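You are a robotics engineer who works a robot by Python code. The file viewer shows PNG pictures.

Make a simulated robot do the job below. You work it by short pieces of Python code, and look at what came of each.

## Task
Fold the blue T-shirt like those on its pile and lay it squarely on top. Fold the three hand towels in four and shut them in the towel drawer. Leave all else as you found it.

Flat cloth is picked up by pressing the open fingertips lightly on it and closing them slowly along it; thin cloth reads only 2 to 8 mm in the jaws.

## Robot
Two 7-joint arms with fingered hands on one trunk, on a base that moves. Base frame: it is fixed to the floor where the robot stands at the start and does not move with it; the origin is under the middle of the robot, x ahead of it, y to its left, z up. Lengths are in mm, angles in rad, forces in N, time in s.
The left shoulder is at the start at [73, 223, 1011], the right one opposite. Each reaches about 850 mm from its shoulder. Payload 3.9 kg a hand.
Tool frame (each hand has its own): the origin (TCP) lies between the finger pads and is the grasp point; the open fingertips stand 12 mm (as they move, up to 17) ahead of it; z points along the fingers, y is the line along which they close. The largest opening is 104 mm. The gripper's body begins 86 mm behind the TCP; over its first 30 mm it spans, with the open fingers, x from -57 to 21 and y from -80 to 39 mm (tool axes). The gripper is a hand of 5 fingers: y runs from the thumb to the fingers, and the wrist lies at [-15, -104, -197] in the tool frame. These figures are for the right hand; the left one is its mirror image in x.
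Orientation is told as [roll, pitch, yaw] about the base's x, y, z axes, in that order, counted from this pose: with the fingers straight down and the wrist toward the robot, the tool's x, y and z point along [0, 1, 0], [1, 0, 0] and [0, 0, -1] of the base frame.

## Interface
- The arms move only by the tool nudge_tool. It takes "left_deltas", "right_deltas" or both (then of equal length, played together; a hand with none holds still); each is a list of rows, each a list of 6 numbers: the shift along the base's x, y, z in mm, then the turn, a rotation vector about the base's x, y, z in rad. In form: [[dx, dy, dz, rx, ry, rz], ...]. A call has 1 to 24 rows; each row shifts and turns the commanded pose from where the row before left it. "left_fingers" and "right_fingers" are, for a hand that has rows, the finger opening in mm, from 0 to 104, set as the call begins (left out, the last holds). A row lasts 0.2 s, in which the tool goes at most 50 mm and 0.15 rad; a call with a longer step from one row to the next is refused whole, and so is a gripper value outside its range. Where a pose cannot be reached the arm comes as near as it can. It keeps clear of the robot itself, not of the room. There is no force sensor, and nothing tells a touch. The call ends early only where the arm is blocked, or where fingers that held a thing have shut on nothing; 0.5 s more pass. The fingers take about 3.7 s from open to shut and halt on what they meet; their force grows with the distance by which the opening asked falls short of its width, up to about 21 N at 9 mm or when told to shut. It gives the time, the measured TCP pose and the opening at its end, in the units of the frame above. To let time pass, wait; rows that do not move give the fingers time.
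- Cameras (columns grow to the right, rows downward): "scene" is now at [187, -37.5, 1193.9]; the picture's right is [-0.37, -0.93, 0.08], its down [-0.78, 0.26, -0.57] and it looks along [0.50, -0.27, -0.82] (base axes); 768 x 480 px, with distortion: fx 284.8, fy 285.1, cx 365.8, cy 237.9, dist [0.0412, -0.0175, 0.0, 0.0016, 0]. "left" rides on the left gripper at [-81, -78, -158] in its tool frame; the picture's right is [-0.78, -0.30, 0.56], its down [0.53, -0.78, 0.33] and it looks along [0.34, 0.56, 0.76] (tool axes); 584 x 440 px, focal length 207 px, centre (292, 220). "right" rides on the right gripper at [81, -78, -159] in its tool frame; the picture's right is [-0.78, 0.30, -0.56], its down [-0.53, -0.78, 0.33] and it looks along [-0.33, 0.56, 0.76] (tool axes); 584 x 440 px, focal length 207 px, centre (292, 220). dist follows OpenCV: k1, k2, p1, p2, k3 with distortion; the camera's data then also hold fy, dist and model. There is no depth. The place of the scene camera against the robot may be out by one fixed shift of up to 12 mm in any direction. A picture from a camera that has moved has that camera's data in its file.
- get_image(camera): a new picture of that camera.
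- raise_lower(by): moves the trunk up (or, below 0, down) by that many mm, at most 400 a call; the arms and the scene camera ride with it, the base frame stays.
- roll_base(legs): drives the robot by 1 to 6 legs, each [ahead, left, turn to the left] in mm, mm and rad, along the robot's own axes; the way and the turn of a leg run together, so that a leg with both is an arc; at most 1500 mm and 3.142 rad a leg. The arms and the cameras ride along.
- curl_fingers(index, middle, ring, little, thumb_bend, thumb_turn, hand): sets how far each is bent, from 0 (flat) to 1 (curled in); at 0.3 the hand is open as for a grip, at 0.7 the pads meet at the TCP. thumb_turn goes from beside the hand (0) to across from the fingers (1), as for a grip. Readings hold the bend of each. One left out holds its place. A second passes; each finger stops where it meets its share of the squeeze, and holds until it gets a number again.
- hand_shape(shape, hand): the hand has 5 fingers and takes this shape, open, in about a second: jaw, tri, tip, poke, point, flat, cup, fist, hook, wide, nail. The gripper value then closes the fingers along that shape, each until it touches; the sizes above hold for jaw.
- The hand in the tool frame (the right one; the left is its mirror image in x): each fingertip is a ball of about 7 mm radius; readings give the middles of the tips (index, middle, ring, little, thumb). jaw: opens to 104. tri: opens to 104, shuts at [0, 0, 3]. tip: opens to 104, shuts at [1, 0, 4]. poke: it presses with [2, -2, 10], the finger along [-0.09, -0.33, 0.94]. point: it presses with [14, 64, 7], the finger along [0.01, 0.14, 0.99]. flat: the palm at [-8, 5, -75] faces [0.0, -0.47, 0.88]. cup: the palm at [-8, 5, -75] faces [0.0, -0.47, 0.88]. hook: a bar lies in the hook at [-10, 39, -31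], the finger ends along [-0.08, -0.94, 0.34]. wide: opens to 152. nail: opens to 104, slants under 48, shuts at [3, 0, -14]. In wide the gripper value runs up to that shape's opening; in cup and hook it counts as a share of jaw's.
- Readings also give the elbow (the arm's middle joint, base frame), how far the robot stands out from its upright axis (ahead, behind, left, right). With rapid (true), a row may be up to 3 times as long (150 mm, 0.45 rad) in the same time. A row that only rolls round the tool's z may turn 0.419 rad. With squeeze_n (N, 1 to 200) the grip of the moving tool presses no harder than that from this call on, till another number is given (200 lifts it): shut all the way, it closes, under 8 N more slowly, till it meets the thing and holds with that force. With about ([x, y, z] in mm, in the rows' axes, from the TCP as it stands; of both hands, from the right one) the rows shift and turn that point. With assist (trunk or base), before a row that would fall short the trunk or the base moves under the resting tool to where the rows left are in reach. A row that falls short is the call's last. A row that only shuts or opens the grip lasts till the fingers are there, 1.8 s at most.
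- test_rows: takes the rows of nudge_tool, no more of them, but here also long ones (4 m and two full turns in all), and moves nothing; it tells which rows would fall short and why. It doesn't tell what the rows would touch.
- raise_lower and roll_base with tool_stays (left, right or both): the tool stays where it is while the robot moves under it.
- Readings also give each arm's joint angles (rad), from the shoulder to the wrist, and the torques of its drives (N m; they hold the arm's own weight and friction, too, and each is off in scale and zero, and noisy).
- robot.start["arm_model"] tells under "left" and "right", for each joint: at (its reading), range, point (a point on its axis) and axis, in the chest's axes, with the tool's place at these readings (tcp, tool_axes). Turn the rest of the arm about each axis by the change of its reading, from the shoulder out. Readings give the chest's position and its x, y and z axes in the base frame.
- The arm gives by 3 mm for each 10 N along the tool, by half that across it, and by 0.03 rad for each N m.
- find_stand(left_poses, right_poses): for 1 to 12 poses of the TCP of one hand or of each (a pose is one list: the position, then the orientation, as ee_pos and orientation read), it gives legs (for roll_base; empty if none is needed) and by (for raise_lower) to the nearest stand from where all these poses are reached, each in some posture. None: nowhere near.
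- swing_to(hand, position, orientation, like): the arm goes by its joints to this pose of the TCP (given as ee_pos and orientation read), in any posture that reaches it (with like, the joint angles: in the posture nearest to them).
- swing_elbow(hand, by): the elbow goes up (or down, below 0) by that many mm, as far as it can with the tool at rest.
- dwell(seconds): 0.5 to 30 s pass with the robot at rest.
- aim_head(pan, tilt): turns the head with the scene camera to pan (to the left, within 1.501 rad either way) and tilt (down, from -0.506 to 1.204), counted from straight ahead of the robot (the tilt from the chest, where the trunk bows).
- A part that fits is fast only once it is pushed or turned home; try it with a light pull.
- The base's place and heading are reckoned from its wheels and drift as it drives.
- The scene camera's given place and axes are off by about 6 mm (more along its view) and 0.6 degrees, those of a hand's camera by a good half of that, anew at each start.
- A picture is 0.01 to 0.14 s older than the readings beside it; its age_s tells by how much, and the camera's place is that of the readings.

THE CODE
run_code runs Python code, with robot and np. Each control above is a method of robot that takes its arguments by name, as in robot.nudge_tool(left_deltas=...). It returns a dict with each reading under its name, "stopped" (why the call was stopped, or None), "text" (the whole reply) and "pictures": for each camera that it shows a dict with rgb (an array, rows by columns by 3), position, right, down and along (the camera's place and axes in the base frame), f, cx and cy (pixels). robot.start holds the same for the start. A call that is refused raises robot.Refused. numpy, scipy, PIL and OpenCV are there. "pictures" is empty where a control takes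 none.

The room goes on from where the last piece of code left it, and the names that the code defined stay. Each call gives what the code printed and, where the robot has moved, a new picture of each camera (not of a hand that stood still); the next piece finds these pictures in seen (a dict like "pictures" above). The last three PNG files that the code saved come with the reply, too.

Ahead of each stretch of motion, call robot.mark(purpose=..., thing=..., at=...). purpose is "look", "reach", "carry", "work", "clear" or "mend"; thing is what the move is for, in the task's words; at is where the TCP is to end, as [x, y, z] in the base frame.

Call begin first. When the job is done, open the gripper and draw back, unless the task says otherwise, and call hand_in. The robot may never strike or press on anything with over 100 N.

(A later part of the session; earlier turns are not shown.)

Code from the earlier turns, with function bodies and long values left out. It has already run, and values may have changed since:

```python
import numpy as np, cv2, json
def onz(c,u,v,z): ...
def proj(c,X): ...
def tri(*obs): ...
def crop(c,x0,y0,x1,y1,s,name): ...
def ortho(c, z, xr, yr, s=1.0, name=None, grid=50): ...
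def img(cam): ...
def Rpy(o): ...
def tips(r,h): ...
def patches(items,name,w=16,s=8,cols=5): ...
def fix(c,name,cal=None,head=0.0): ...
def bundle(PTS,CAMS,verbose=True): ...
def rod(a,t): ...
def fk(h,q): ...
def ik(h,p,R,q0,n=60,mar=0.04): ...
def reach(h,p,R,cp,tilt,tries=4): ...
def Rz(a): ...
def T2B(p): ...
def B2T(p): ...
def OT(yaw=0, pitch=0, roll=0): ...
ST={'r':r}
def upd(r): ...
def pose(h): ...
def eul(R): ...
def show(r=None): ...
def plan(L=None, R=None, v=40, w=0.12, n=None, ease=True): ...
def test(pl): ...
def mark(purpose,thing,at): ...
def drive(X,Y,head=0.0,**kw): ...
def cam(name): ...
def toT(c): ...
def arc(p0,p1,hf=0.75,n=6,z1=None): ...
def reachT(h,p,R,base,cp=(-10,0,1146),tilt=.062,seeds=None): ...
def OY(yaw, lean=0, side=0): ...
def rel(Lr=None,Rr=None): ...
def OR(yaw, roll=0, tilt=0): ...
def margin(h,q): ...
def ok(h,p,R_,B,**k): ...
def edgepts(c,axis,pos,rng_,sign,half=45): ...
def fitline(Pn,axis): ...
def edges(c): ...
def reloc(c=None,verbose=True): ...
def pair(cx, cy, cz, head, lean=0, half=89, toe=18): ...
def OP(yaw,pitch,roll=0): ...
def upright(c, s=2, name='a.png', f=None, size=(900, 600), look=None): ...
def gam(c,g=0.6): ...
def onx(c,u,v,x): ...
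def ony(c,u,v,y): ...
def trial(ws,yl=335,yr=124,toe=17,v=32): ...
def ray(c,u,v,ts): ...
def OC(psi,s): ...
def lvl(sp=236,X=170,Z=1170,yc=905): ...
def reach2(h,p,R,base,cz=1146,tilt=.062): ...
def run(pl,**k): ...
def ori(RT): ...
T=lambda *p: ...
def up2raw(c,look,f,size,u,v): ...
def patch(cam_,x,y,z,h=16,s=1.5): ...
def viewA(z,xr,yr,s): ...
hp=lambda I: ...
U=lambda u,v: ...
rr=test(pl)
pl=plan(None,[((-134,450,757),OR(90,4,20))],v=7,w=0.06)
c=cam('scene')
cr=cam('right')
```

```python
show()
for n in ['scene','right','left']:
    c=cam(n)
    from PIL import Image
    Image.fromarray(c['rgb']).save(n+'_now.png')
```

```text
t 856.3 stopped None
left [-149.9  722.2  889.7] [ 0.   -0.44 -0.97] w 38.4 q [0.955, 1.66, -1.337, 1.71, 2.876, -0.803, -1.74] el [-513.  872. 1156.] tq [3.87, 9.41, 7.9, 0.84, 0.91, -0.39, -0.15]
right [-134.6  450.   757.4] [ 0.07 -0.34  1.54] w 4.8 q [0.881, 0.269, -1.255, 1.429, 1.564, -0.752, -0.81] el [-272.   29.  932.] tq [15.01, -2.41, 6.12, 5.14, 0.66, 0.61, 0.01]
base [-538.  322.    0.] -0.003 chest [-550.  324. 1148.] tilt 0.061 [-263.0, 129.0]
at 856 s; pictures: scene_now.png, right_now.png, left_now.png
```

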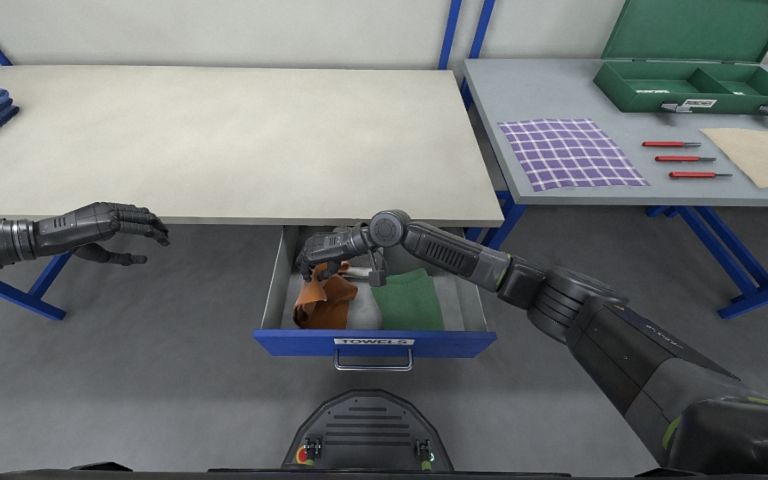

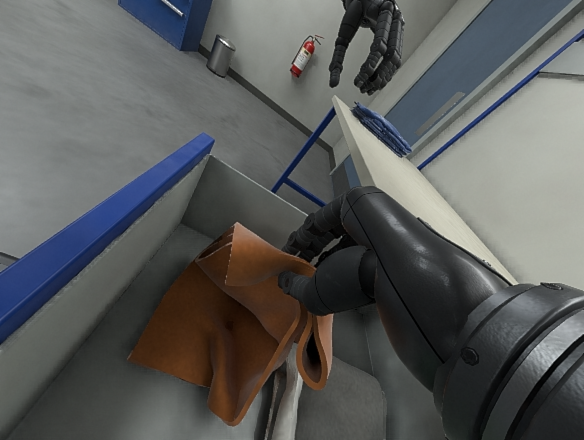

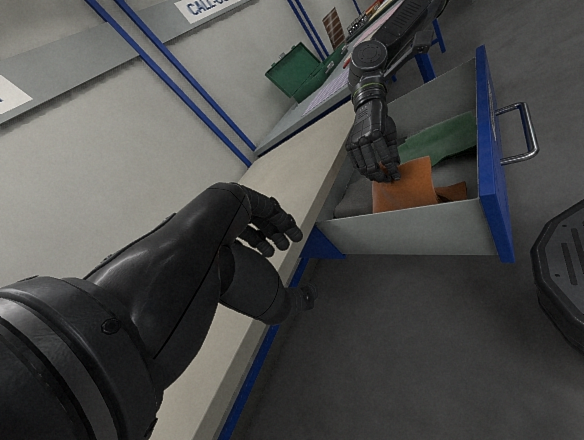

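```python
c=cam('right'); upright(c,look=(-150,440,660),f=650,name='a.png',size=(1000,750))
c=cam('scene'); crop(c,260,220,420,350,6,'b.png')
c=cam('left'); crop(c,320,100,520,260,5,'c.png')
print(tips(ST['r'],'right'))
```

```text
[[419.723 -59.059 756.324]
 [436.688 -55.505 755.85 ]
 [454.617 -60.428 756.059]
 [469.235 -62.196 766.507]
 [428.663 -80.44  749.638]]
at 856 s; pictures: a.png, b.png, c.png
```

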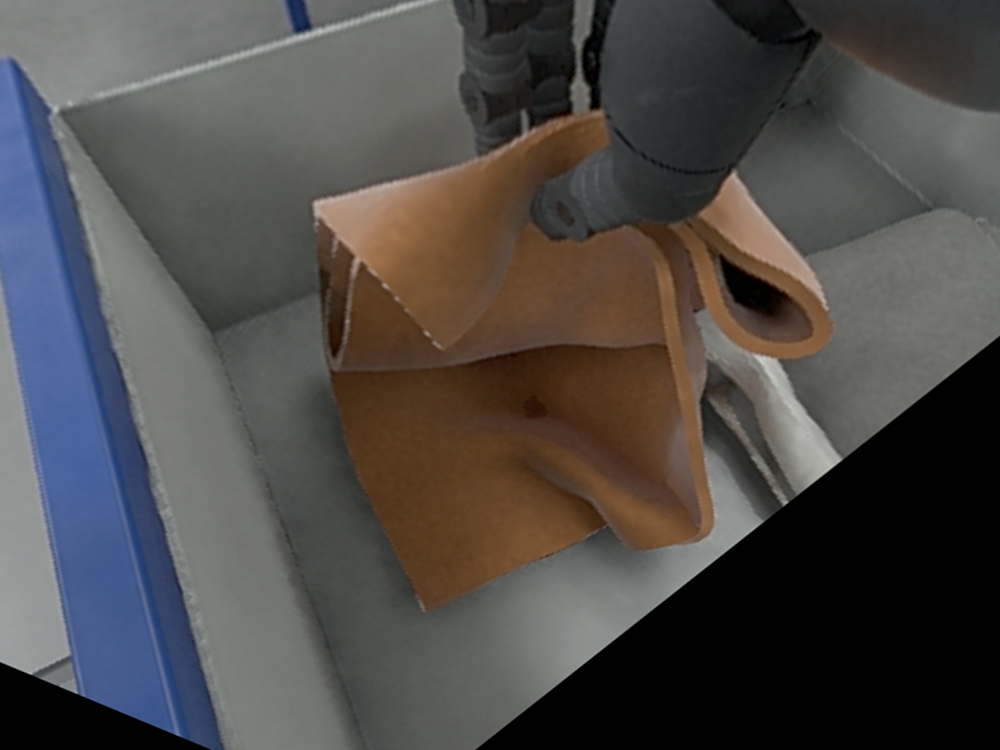

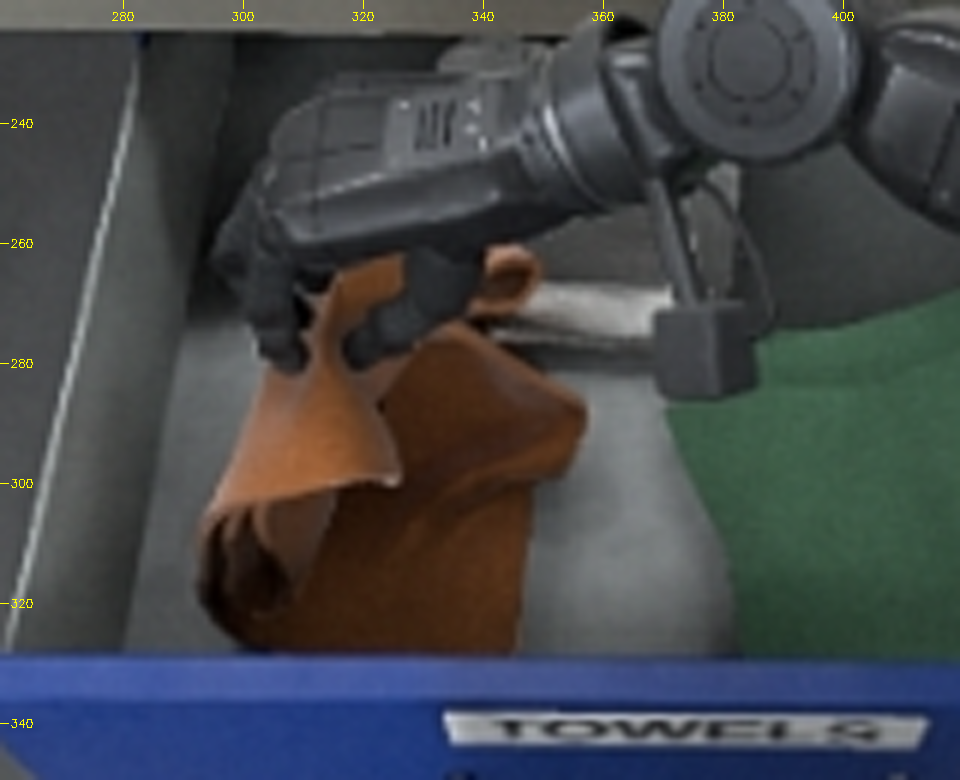

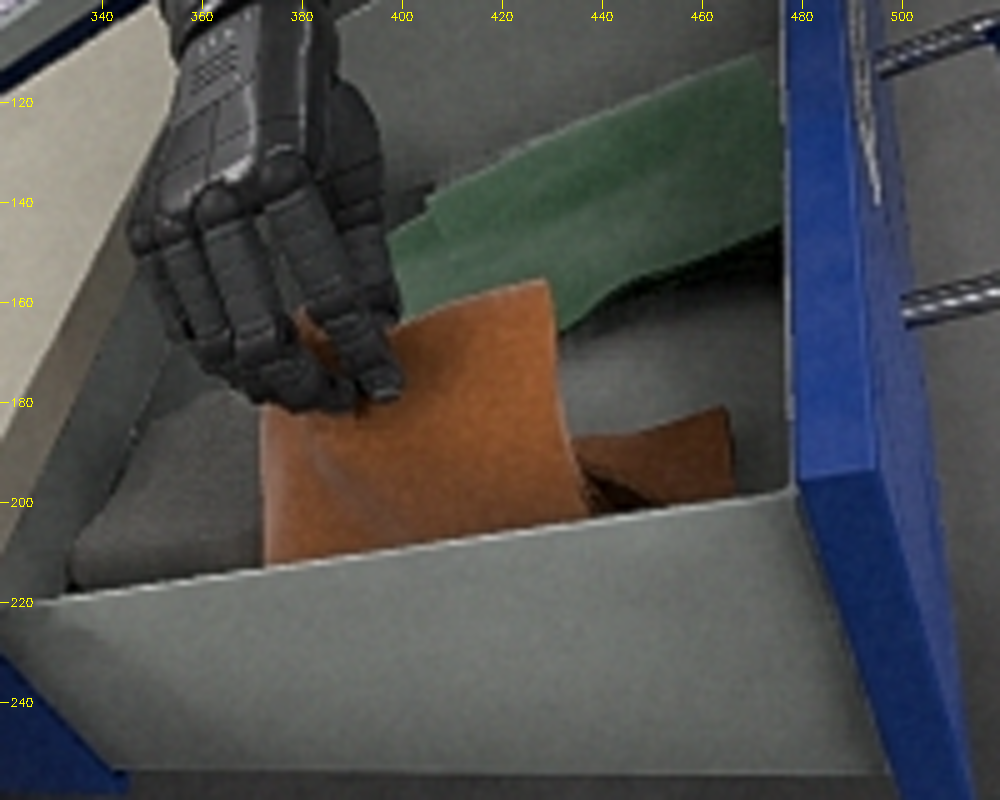

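```python
cr=cam('right'); cs=cam('scene'); cl=cam('left')
def U(u,v): return up2raw(cr,(-150,440,660),650,(1000,750),u,v)
def S(u,v): return (260+u/6,220+v/6)
def Lc(u,v): return (320+u/5,100+v/5)
print('closed corner',tri((cr,*U(708,532)),(cs,*S(585,410))))
print('pleat end',tri((cr,*U(630,548)),(cs,*S(570,475))))
print('pleat hem',tri((cr,*U(606,527)),(cs,*S(533,485))))
print('top open corner',tri((cr,*U(443,348)),(cs,*S(398,482)),(cl,*Lc(545,280))))
print('loop',tri((cr,*U(828,325)),(cs,*S(540,270))))
print('bottom open corner',tri((cr,*U(425,610)),(cl,*Lc(724,407))), onz(cr,*U(425,610),628))
print('upper bend open side',tri((cr,*U(316,203)),(cs,*S(200,520))))
for p in [(335,372),(500,355),(665,345)]:
    print(p,[onz(cr,*U(*p),z).round() for z in (630,650)])
```

```text
Traceback (most recent call last):
  File "code257", line 5, in <module>
    print('closed corner',tri((cr,*U(708,532)),(cs,*S(585,410))))
                          ~~~^^^^^^^^^^^^^^^^^^^^^^^^^^^^^^^^^^^
  File "code2", line 21, in tri
    for c,u,v in obs:
        ^^^^^
ValueError: too many values to unpack (expected 3)
at 856 s; pictures: none, as the robot has not moved
```

```python
print(U(708,532))
```

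```text
({'position': array([-210.166,  326.154,  885.547]), 'right': array([0.819, 0.09 , 0.567]), 'down': array([ 0.49 , -0.623, -0.61 ]), 'along': array([ 0.298,  0.777, -0.554]), 'f': 207.4, 'cx': 292.0, 'cy': 220.0, 'age_s': 0.065, 'rgb': array([[[113, 117, 114],
        [116, 120, 117],
        [116, 120, 118],
        ...,
        [103, 107, 105],
        [ 61,  65,  62],
        [ 63,  66,  63]],

       [[117, 121, 118],
        [118, 121, 119],
        [117, 120, 118],
        ...,
        [ 68,  71,  68],
        [ 61,  64,  61],
        [ 63,  67,  63]],

       [[119, 122, 119],
        [120, 123, 120],
        [119, 122, 119],
        ...,
        [ 60,  64,  60],
        [ 62,  66,  62],
        [ 63,  66,  63]],

       ...,

       [[ 46,  49,  45],
        [ 41,  44,  41],
        [ 39,  42,  40],
        ...,
        [ 30,  32,  33],
        [ 29,  31,  32],
        [ 28,  30,  30]],

       [[ 45,  48,  45],
        [ 42,  45,  43],
        [ 40,  43,  41],
        ...,
        [ 29,  31,  32],
        [ 28,  29,  31],
        [ 28,  29,  30]],

       [[ 42,  46,  43],
        [ 40,  43,  41],
        [ 38,  40,  38],
        ...,
        [ 28,  30,  32],
        [ 28,  29,  31],
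        [ 28,  29,  31]]], shape=(440, 584, 3), dtype=uint8), 'B': {'position': array([ 371.677, -201.59 ,  885.547]), 'right': array([0.795, 0.216, 0.567]), 'down': array([ 0.581, -0.539, -0.61 ]), 'along': array([ 0.173,  0.814, -0.554])}}, np.float64(234.2658809238694), np.float64(424.70851572671586))
at 856 s; pictures: none, as the robot has not moved
```

```python
def S(u,v): return (cs,260+u/6,220+v/6)
def Lc(u,v): return (cl,320+u/5,100+v/5)
print('closed corner',tri(U(708,532),S(585,410)))
print('pleat end',tri(U(630,548),S(570,475)))
print('pleat hem',tri(U(606,527),S(533,485)))
print('top open corner',tri(U(443,348),S(398,482),Lc(545,280)))
print('loop',tri(U(828,325),S(540,270)))
print('bottom open corner',tri(U(425,610),Lc(724,407)), onz(*U(425,610),628))
print('upper bend open side',tri(U(316,203),S(200,520)))
for p in [(335,372),(500,355),(665,345)]:
    print(p,[onz(*U(*p),z).round() for z in (630,650)])
```

```text
closed corner (array([-102.4,  352.7,  628.5]), [0.6, 0.6])
pleat end (array([-137.5,  359.2,  639.5]), [1.9, 1.9])
pleat hem (array([-134.7,  375. ,  619.9]), [0.5, 0.5])
top open corner (array([-185.3,  413. ,  746. ]), [4.2, 4.6, 1.9])
loop (array([-108.3,  365.7,  764. ]), [2.1, 2.1])
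bottom open corner (array([-214.4,  376.5,  639.5]), [0.3, 0.3]) [-214.352  378.928  628.   ]
upper bend open side (array([-193. ,  491.9,  726. ]), [2.2, 2.2])
(335, 372) [array([-207.,  492.,  630.]), array([-208.,  479.,  650.])]
(500, 355) [array([-137.,  465.,  630.]), array([-143.,  454.,  650.])]
(665, 345) [array([-67., 434., 630.]), array([-78., 425., 650.])]
at 856 s; pictures: none, as the robot has not moved
```

```python
mark('work','orange towel',(-160,408,698))
pl=plan(R=[((-148,436,732),OR(93,5,20)),((-160,408,698),OR(96,6,19))],v=16)
rr=test(pl); assert 'every row' in rr['text'], rr['text']
run(pl)
cr=cam('right'); upright(cr,look=(-150,420,650),f=650,name='a.png',size=(1000,750))
cs=cam('scene'); crop(cs,260,220,420,350,6,'b.png')
cl=cam('left'); crop(cl,320,100,520,260,5,'c.png')
```

```text
N 6 every row is in reach
right fingertips at the last pose, as now bent (base frame): [[401.0, -105.0, 697.0], [418.0, -100.0, 696.0], [435.0, -102.0, 695.0], [451.0, -102.0, 706.0], [412.0, -125.0, 690.0]]
t 858.1 stopped None
left [-150.   722.3  889.7] [ 0.   -0.44 -0.97] w 38.4 q [0.953, 1.66, -1.337, 1.709, 2.876, -0.803, -1.742] el [-513.  872. 1156.] tq [3.85, 9.17, 7.49, 1.06, 0.9, -0.42, -0.19]
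right [-159.1  408.2  697.8] [ 0.11 -0.34  1.64] w 5.0 q [0.787, 0.312, -1.243, 1.335, 1.723, -0.834, -1.119] el [-296.   14.  913.] tq [13.35, -1.35, 5.81, 5.26, 0.85, 0.22, 0.02]
base [-538.  322.    0.] -0.003 chest [-550.  324. 1148.] tilt 0.061 [-263.0, 129.0]
at 858 s; pictures: scene, right, a.png, b.png, c.png
```

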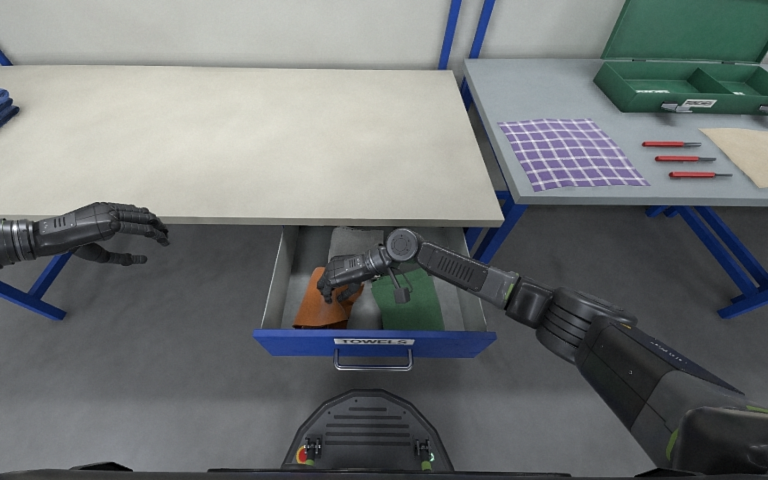

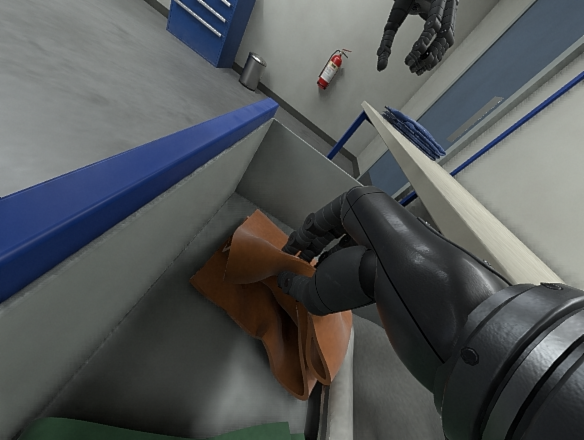

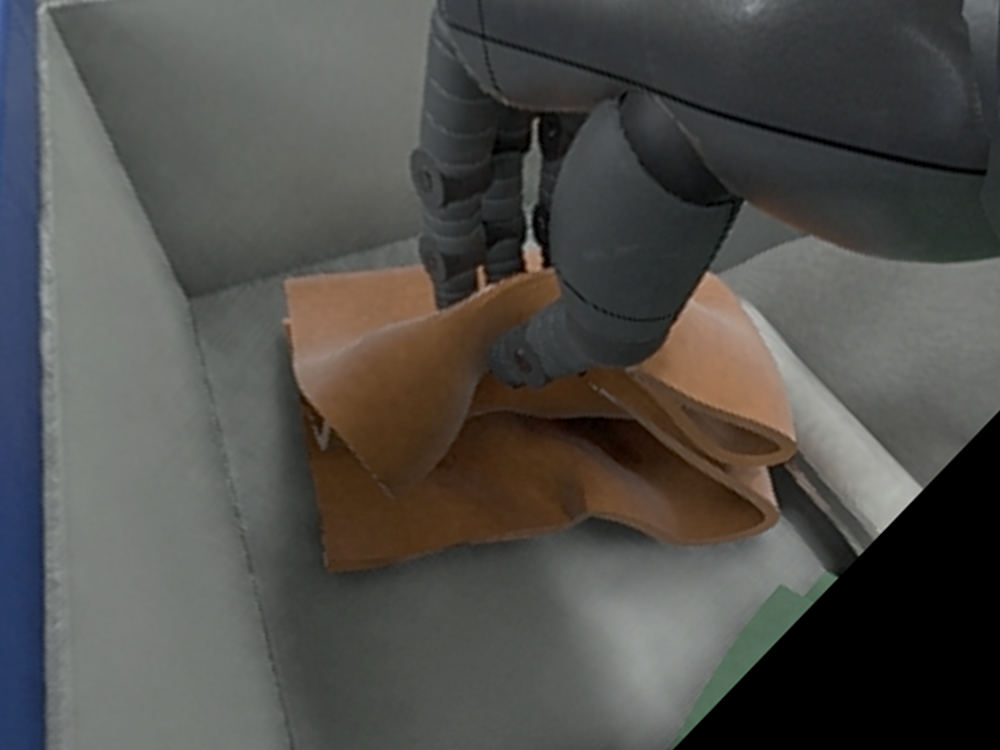

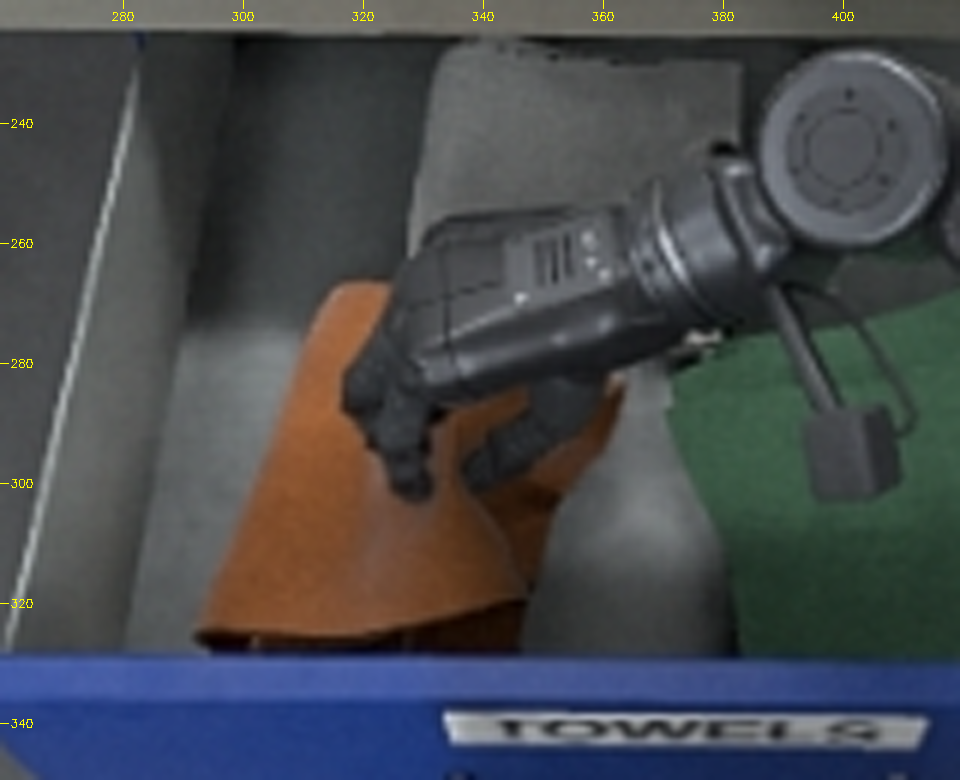

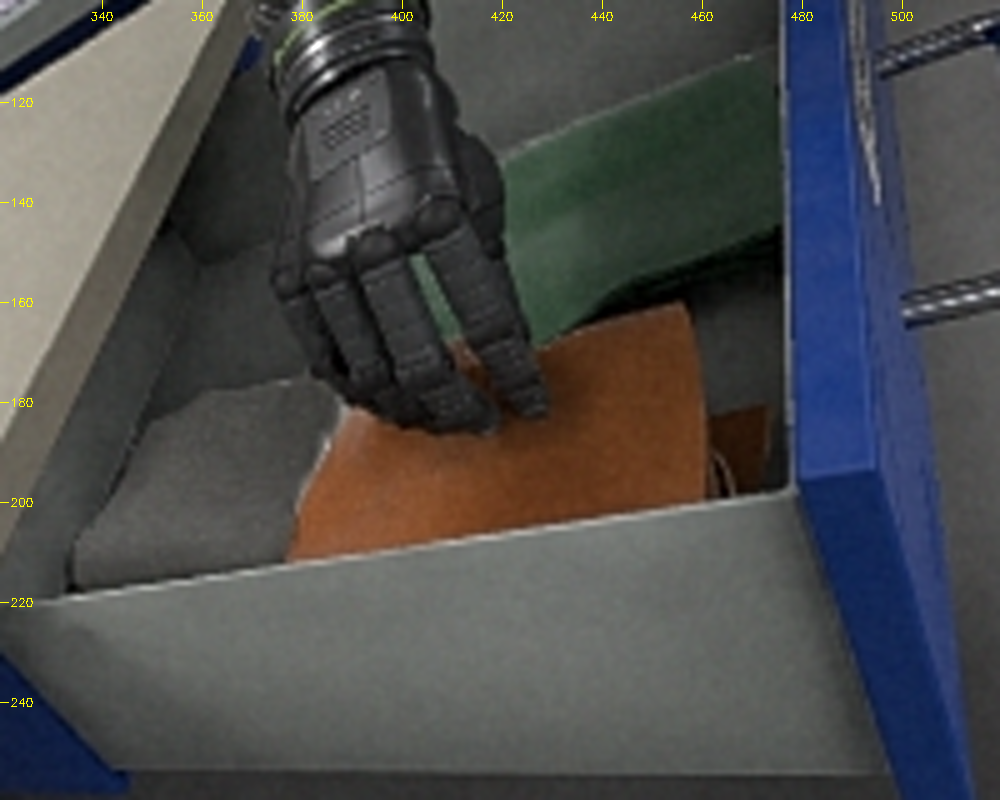

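```python
def U(u,v): return up2raw(cr,(-150,420,650),650,(1000,750),u,v)
print('top open corner',tri(U(392,497),S(527,597),Lc(682,303)))
print('bottom open corner',tri(U(327,571),Lc(768,406)), onz(*U(327,571),630))
print('crease open side',tri(U(286,281),S(197,637)))
print('closed corner bottom',[onz(*U(778,520),z).round() for z in (630,640)])
print('hem',[onz(*U(*p),630).round() for p in ((460,545),(560,528),(680,543))])
print('closed corner top',[onz(*U(795,450),z).round() for z in (650,670,690)])
print('crease rear',[onz(*S(350,283),z).round() for z in (635,650)])
print('inner',[onz(*U(*p),645).round() for p in ((325,445),(480,412),(600,418))])
```

```text
top open corner (array([-208.8,  367.9,  687.2]), [3.9, 3.2, 3.0])
bottom open corner (array([-228.2,  379.5,  638.1]), [0.1, 0.1]) [-228.847  383.782  630.   ]
crease open side (array([-210.6,  505.1,  649.4]), [2.1, 2.1])
closed corner bottom [array([-85., 336., 630.]), array([-92., 333., 640.])]
hem [array([-187.,  374.,  630.]), array([-154.,  365.,  630.]), array([-120.,  343.,  630.])]
closed corner top [array([-75., 348., 650.]), array([-91., 340., 670.]), array([-107.,  332.,  690.])]
crease rear [array([-42., 463., 635.]), array([-51., 460., 650.])]
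inner [array([-216.,  421.,  645.]), array([-162.,  411.,  645.]), array([-125.,  390.,  645.])]
at 858 s; pictures: none, as the robot has not moved
```

```python
mark('work','orange towel',(-170,406,660))
pl=plan(R=[((-167,406,678),OR(96,6,19)),((-170,406,660),OR(96,6,18))],v=12)
rr=test(pl); assert 'every row' in rr['text'], rr['text']
run(pl)
cr=cam('right'); upright(cr,look=(-150,420,650),f=650,name='a.png',size=(1000,750))
cs=cam('scene'); crop(cs,260,220,420,350,6,'b.png')
cl=cam('left'); crop(cl,320,100,520,260,5,'c.png'); print(cr['position'])
```

```text
N 4 every row is in reach
right fingertips at the last pose, as now bent (base frame): [[390.0, -109.0, 659.0], [407.0, -104.0, 658.0], [424.0, -106.0, 657.0], [440.0, -106.0, 668.0], [401.0, -129.0, 653.0]]
t 859.7 stopped None
left [-150.4  722.2  889.9] [ 0.   -0.44 -0.97] w 38.4 q [0.953, 1.66, -1.337, 1.709, 2.876, -0.803, -1.742] el [-513.  872. 1156.] tq [4.04, 9.13, 7.52, 0.57, 0.9, -0.52, -0.19]
right [-170.7  406.1  661.6] [ 0.11 -0.31  1.64] w 4.8 q [0.737, 0.284, -1.248, 1.264, 1.71, -0.82, -1.187] el [-307.   23.  900.] tq [12.18, -1.15, 3.58, 3.47, -0.01, 0.28, 0.0]
base [-538.  322.    0.] -0.003 chest [-551.  323. 1148.] tilt 0.061 [-263.0, 129.0]
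[-227.958  279.426  796.168]
at 860 s; pictures: scene, right, a.png, b.png, c.png
```

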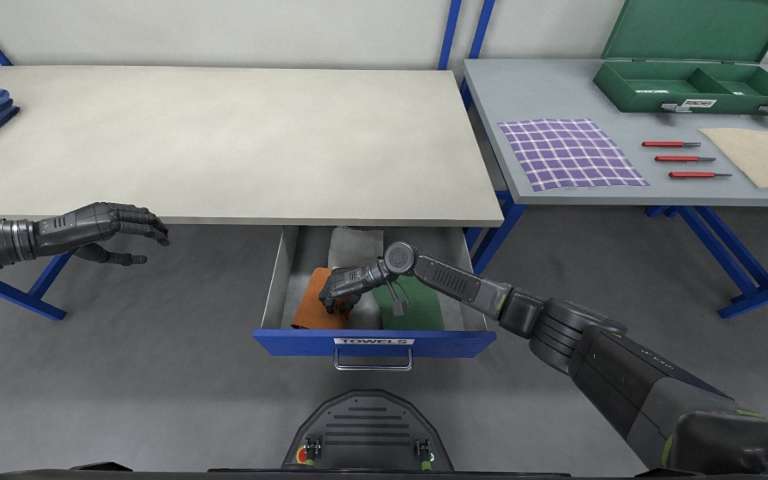

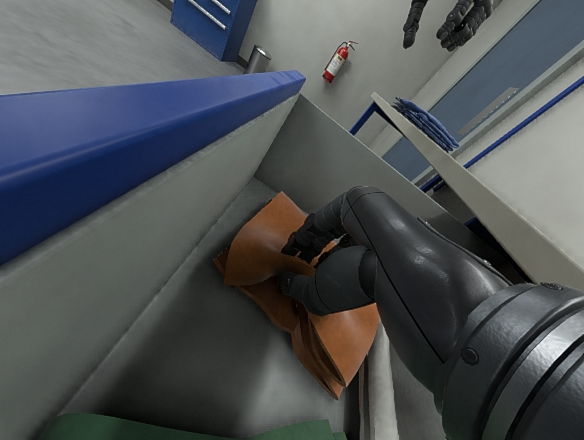

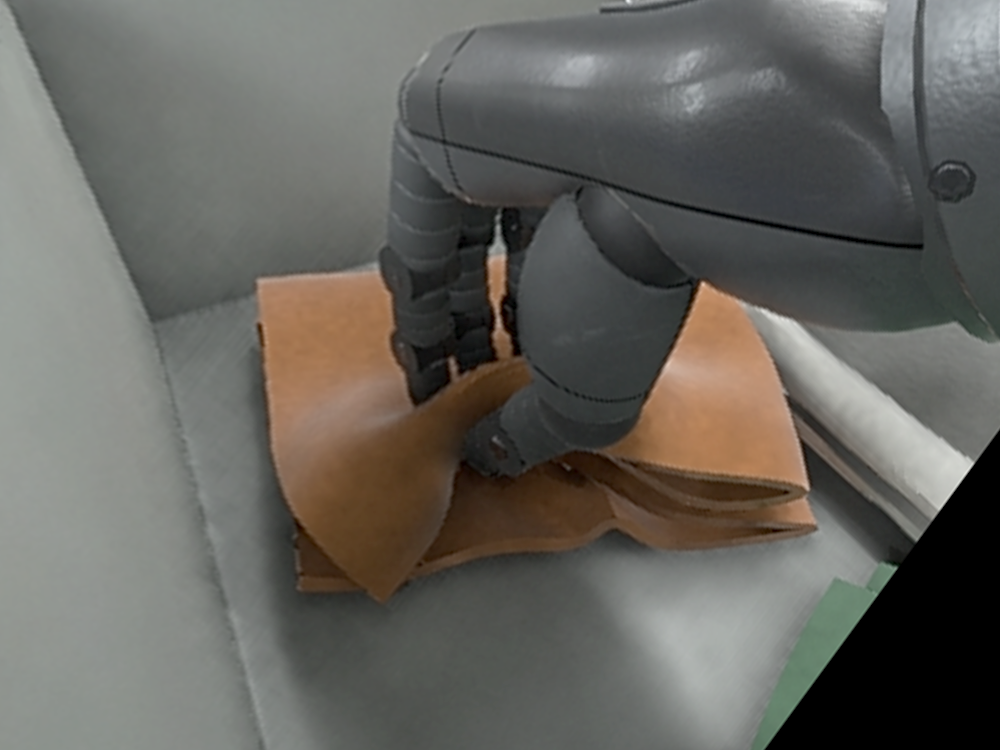

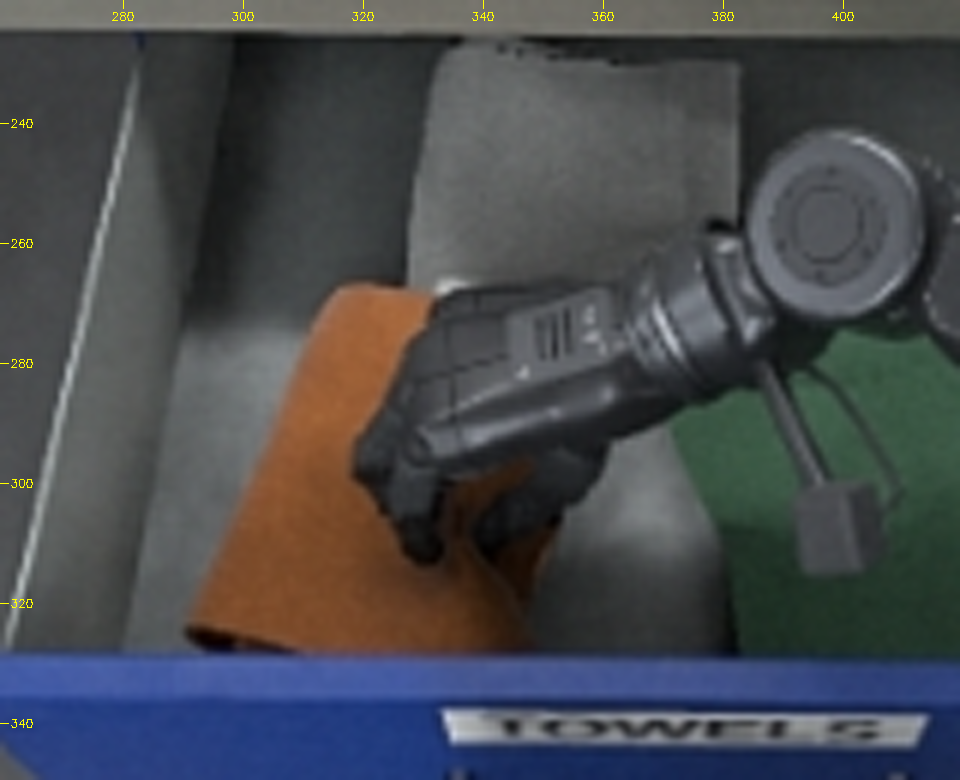

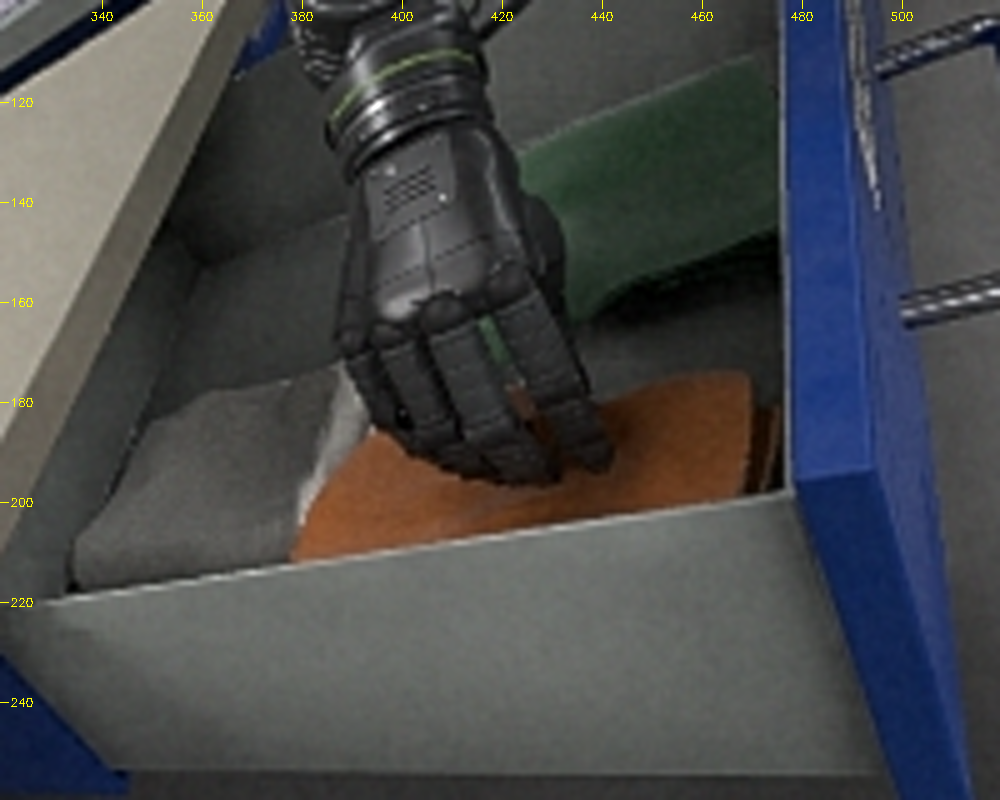

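```python
mark('clear','orange towel',(-170,394,656))
pl=plan(R=[((-170,394,656),OR(96,6,12))],n=8,ease=False)
rr=test(pl); assert 'every row' in rr['text'], rr['text']
run(pl,rf=50,squeeze_n=200)
cr=cam('right'); upright(cr,look=(-150,420,650),f=650,name='a.png',size=(1000,750))
cs=cam('scene'); crop(cs,260,220,420,350,6,'b.png')
cl=cam('left'); crop(cl,320,100,520,260,5,'c.png'); print(cr['position'])
```

```text
N 8 every row is in reach
right fingertips at the last pose, as now bent (base frame): [[393.0, -121.0, 653.0], [410.0, -116.0, 651.0], [426.0, -119.0, 652.0], [442.0, -116.0, 663.0], [404.0, -143.0, 648.0]]
t 861.9 stopped None
left [-150.1  722.2  889.8] [ 0.   -0.44 -0.97] w 38.4 q [0.953, 1.66, -1.337, 1.709, 2.876, -0.803, -1.74] el [-513.  872. 1156.] tq [4.24, 9.54, 7.69, 0.4, 0.91, -0.37, -0.18]
right [-169.8  393.9  654.6] [ 0.1  -0.21  1.66] w 42.4 q [0.782, 0.295, -1.307, 1.288, 1.614, -0.831, -1.072] el [-298.   21.  910.] tq [13.06, -1.46, 5.25, 4.62, 0.68, 0.26, 0.01]
base [-538.  322.    0.] -0.003 chest [-550.  324. 1148.] tilt 0.061 [-263.0, 129.0]
[-227.47   280.782  800.706]
at 862 s; pictures: scene, right, a.png, b.png, c.png
```

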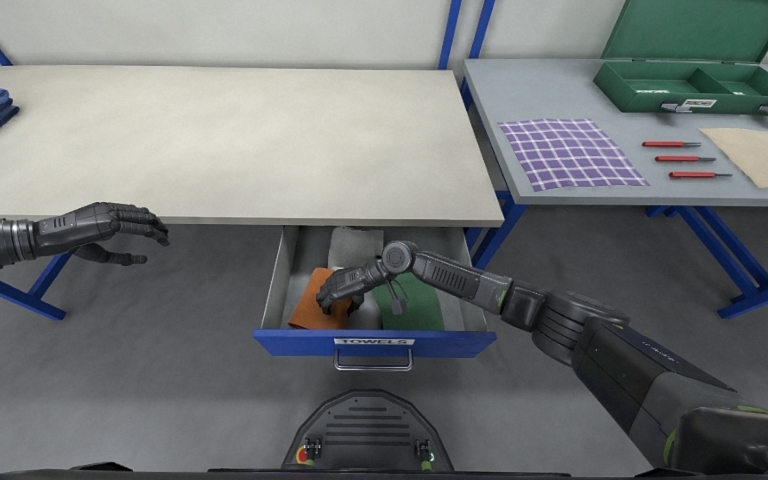

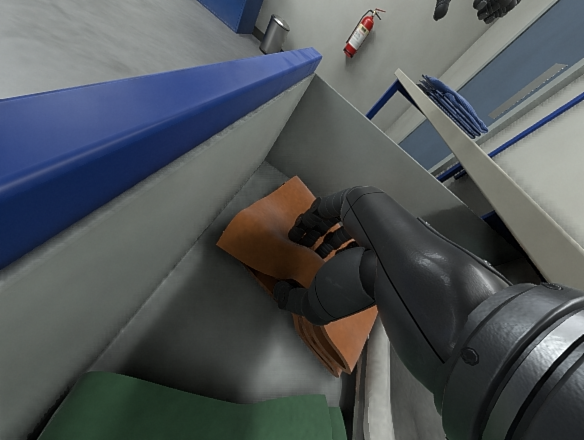

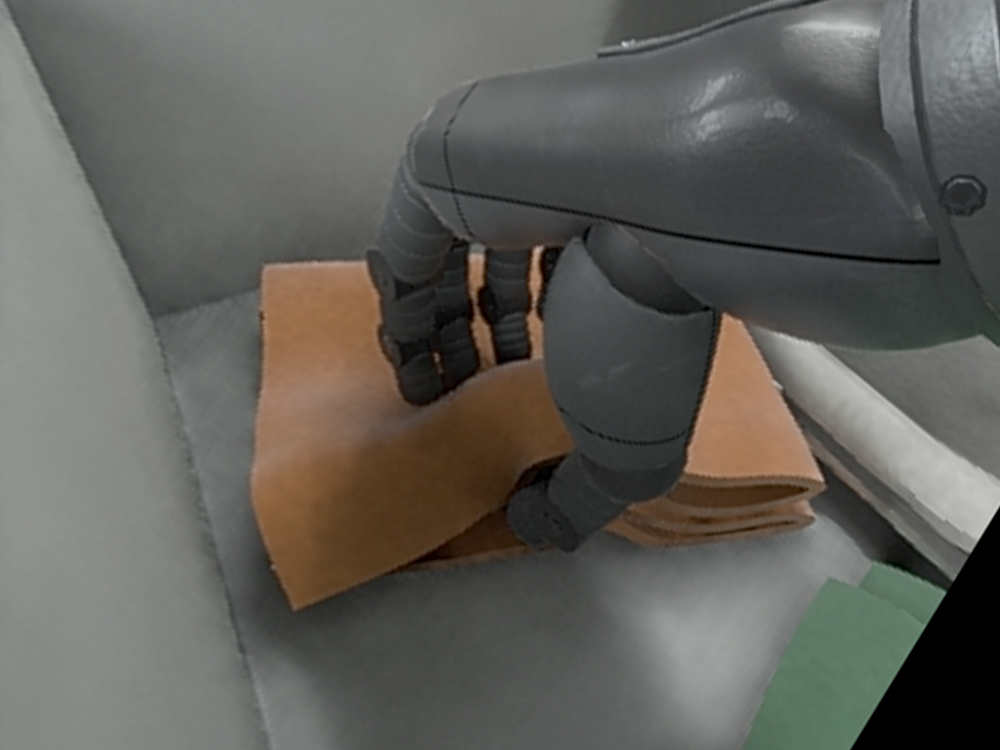

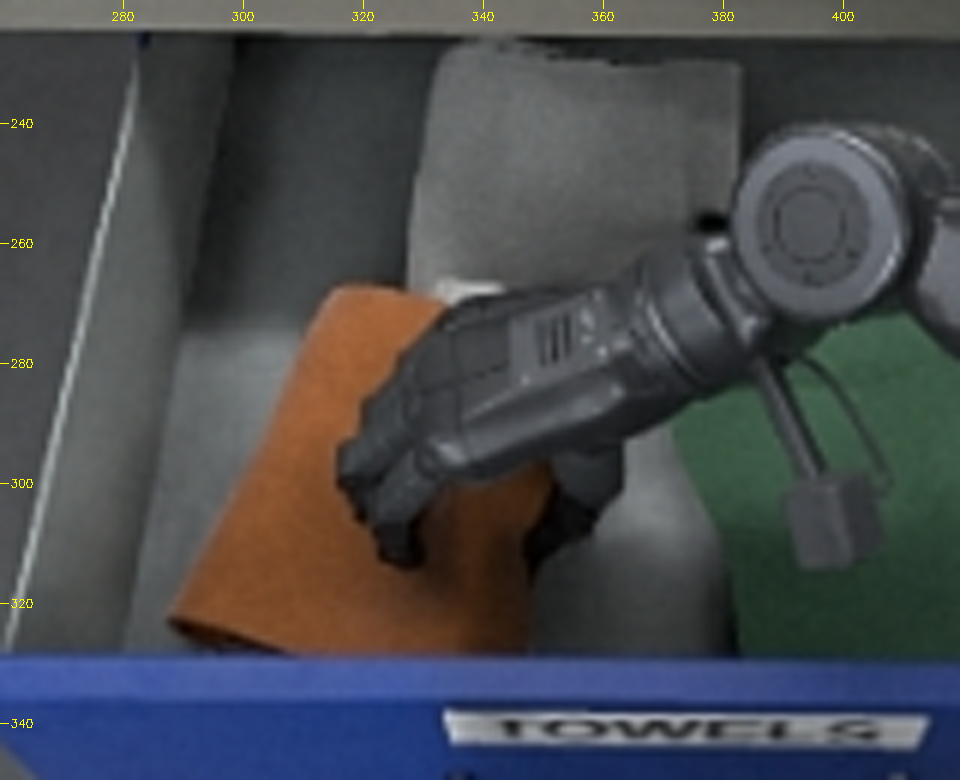

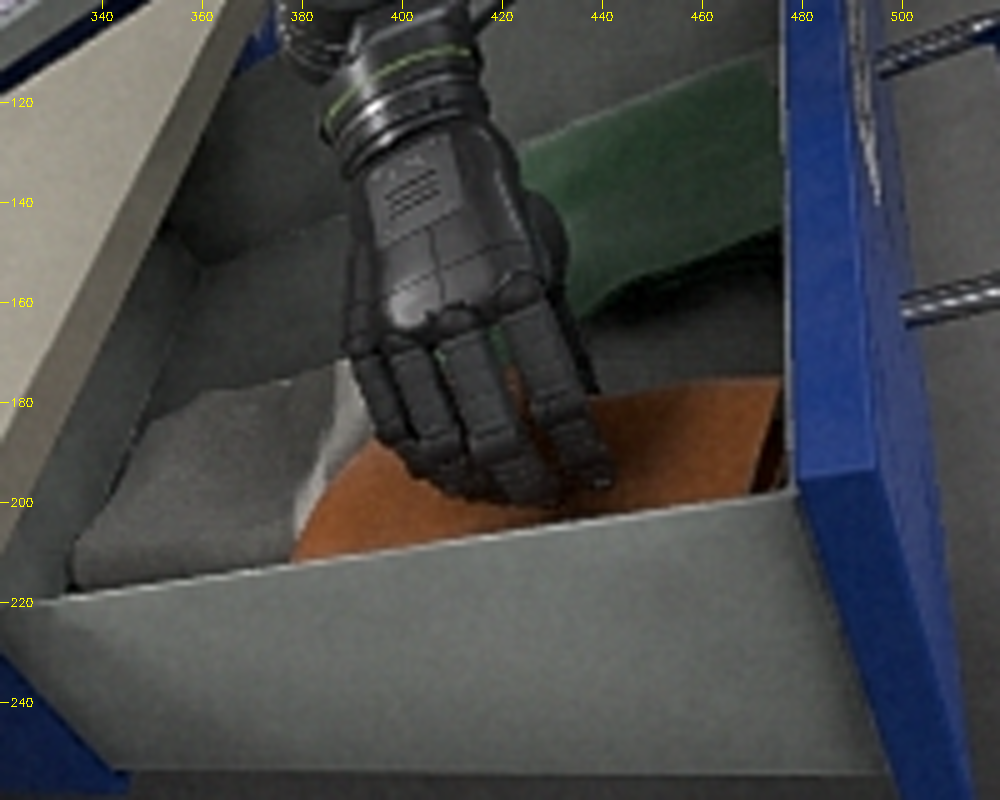

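```python
mark('clear','orange towel',(-165,370,720))
pl=plan(R=[((-169,390,680),OR(96,6,12)),((-165,370,720),OR(96,6,12))],v=25)
rr=test(pl); assert 'every row' in rr['text'], rr['text']
run(pl)
cr=cam('right'); upright(cr,look=(-150,410,640),f=850,name='a.png',size=(1000,750))
cs=cam('scene'); crop(cs,260,220,420,350,6,'b.png')
cl=cam('left'); crop(cl,320,100,520,260,5,'c.png'); print(cr['position'])
```

```text
N 4 every row is in reach
right fingertips at the last pose, as now bent (base frame): [[396.0, -124.0, 723.0], [412.0, -117.0, 722.0], [430.0, -119.0, 723.0], [445.0, -116.0, 733.0], [415.0, -175.0, 712.0]]
t 863.1 stopped None
left [-150.   722.1  889.7] [ 0.   -0.44 -0.97] w 38.4 q [0.953, 1.658, -1.337, 1.707, 2.878, -0.805, -1.742] el [-513.  872. 1156.] tq [3.91, 9.16, 7.38, 0.45, 0.92, -0.46, -0.12]
right [-165.8  370.   720.4] [ 0.1  -0.21  1.66] w 49.4 q [0.866, 0.419, -1.297, 1.506, 1.609, -0.885, -0.909] el [-287.  -19.  937.] tq [14.02, -0.45, 6.18, 4.04, 0.8, 0.38, -0.03]
base [-538.  322.    0.] -0.003 chest [-550.  323. 1148.] tilt 0.061 [-263.0, 129.0]
[-223.451  256.864  866.407]
at 863 s; pictures: scene, right, a.png, b.png, c.png
```

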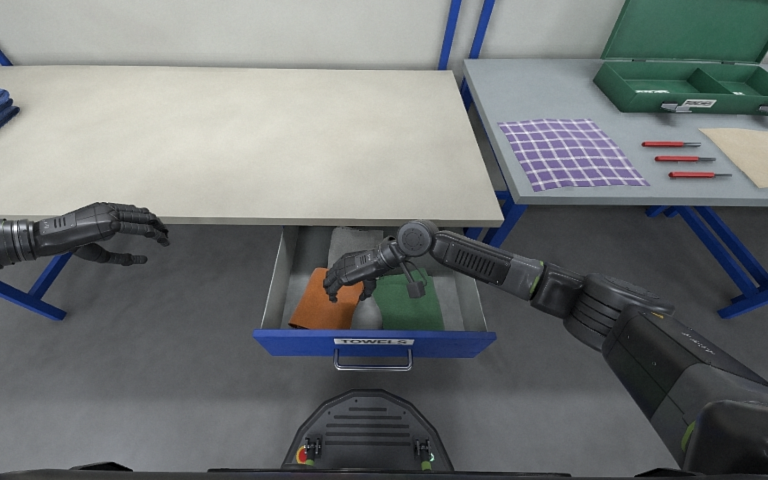

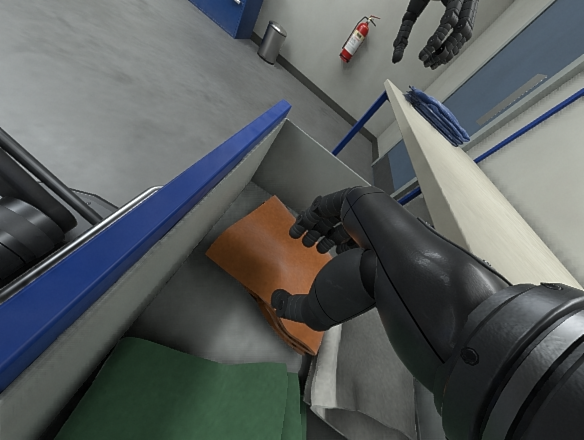

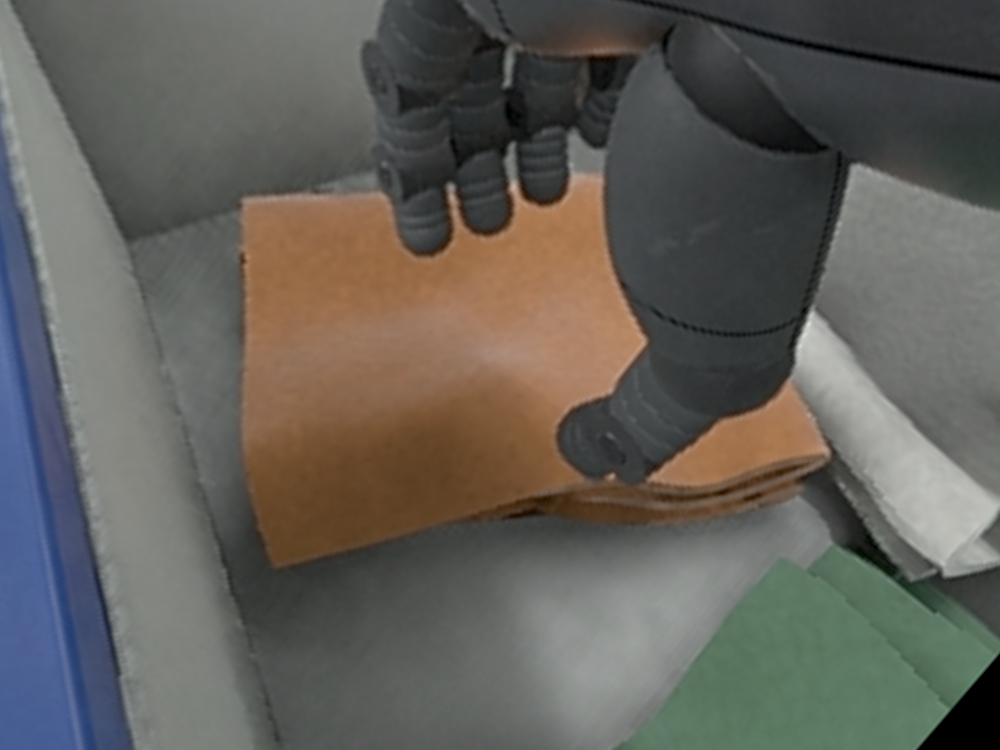

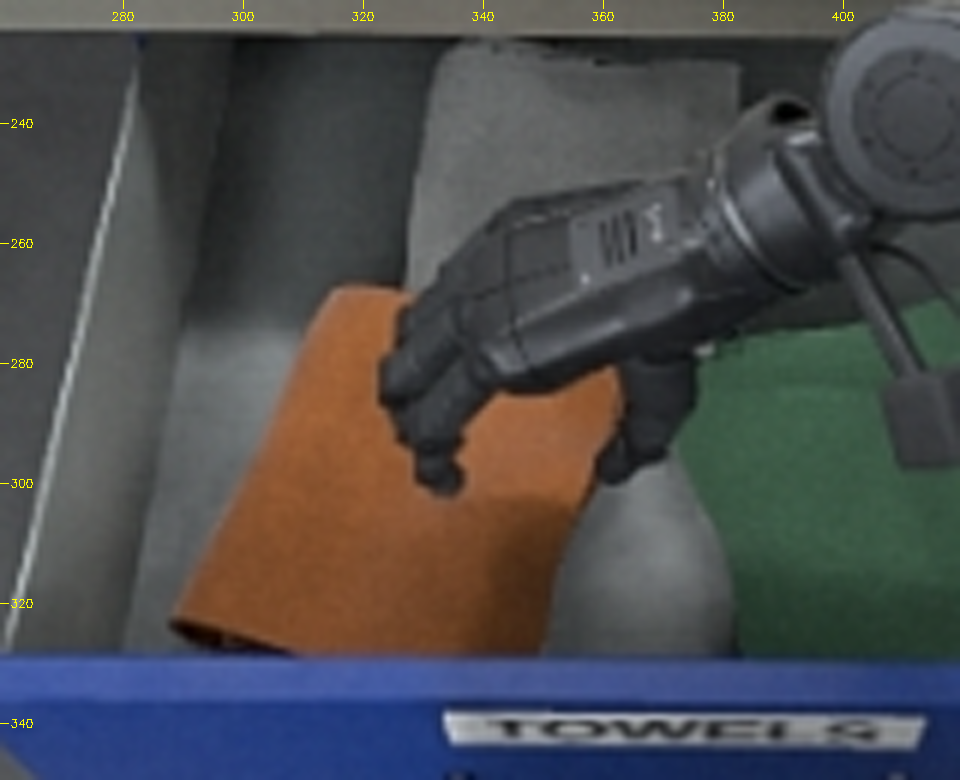

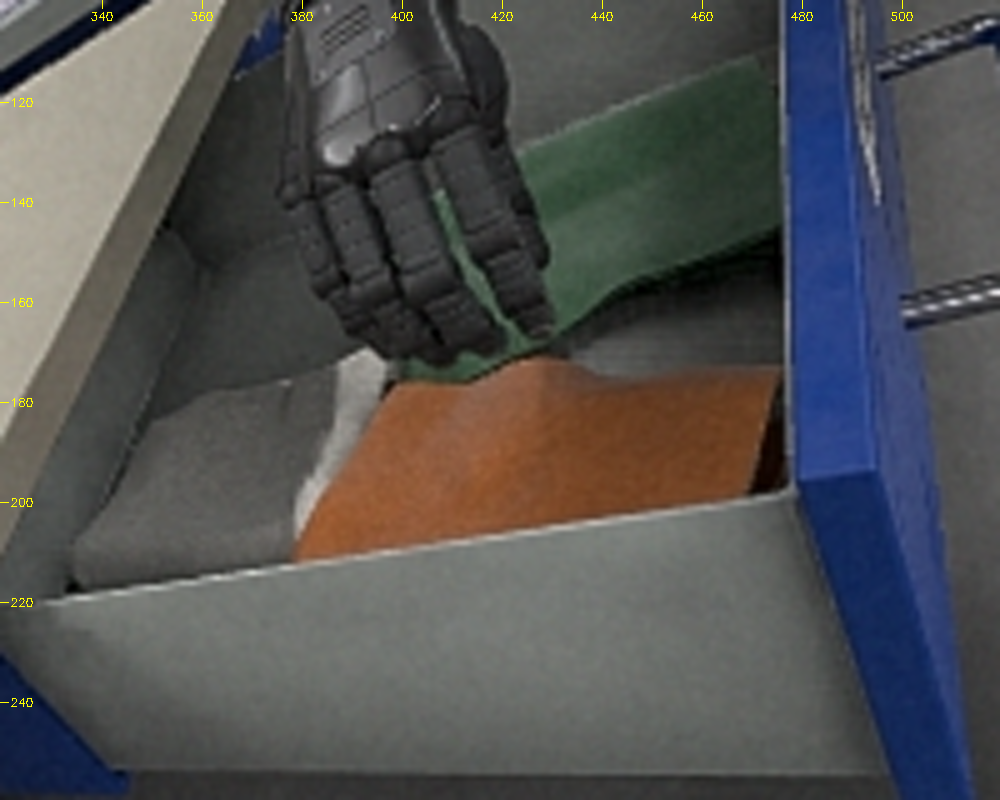

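```python
def avg(n,k=6):
    cs_=[cam(n) for _ in range(k)]; c=dict(cs_[0]); c['rgb']=np.mean([x['rgb'] for x in cs_],0).round().astype('u1'); return c
cl=avg('left'); print(cl['position'])
upright(cl,look=(-200,400,640),f=2600,name='a.png',size=(1000,750))
cr=avg('right'); upright(cr,look=(-150,370,640),f=1500,name='b.png',size=(1100,750))
cs=avg('scene'); crop(gam(cs,0.7),275,255,375,345,10,'c.png')
```

```text
[-292.129  786.876 1000.585]
at 863 s; pictures: a.png, b.png, c.png
```

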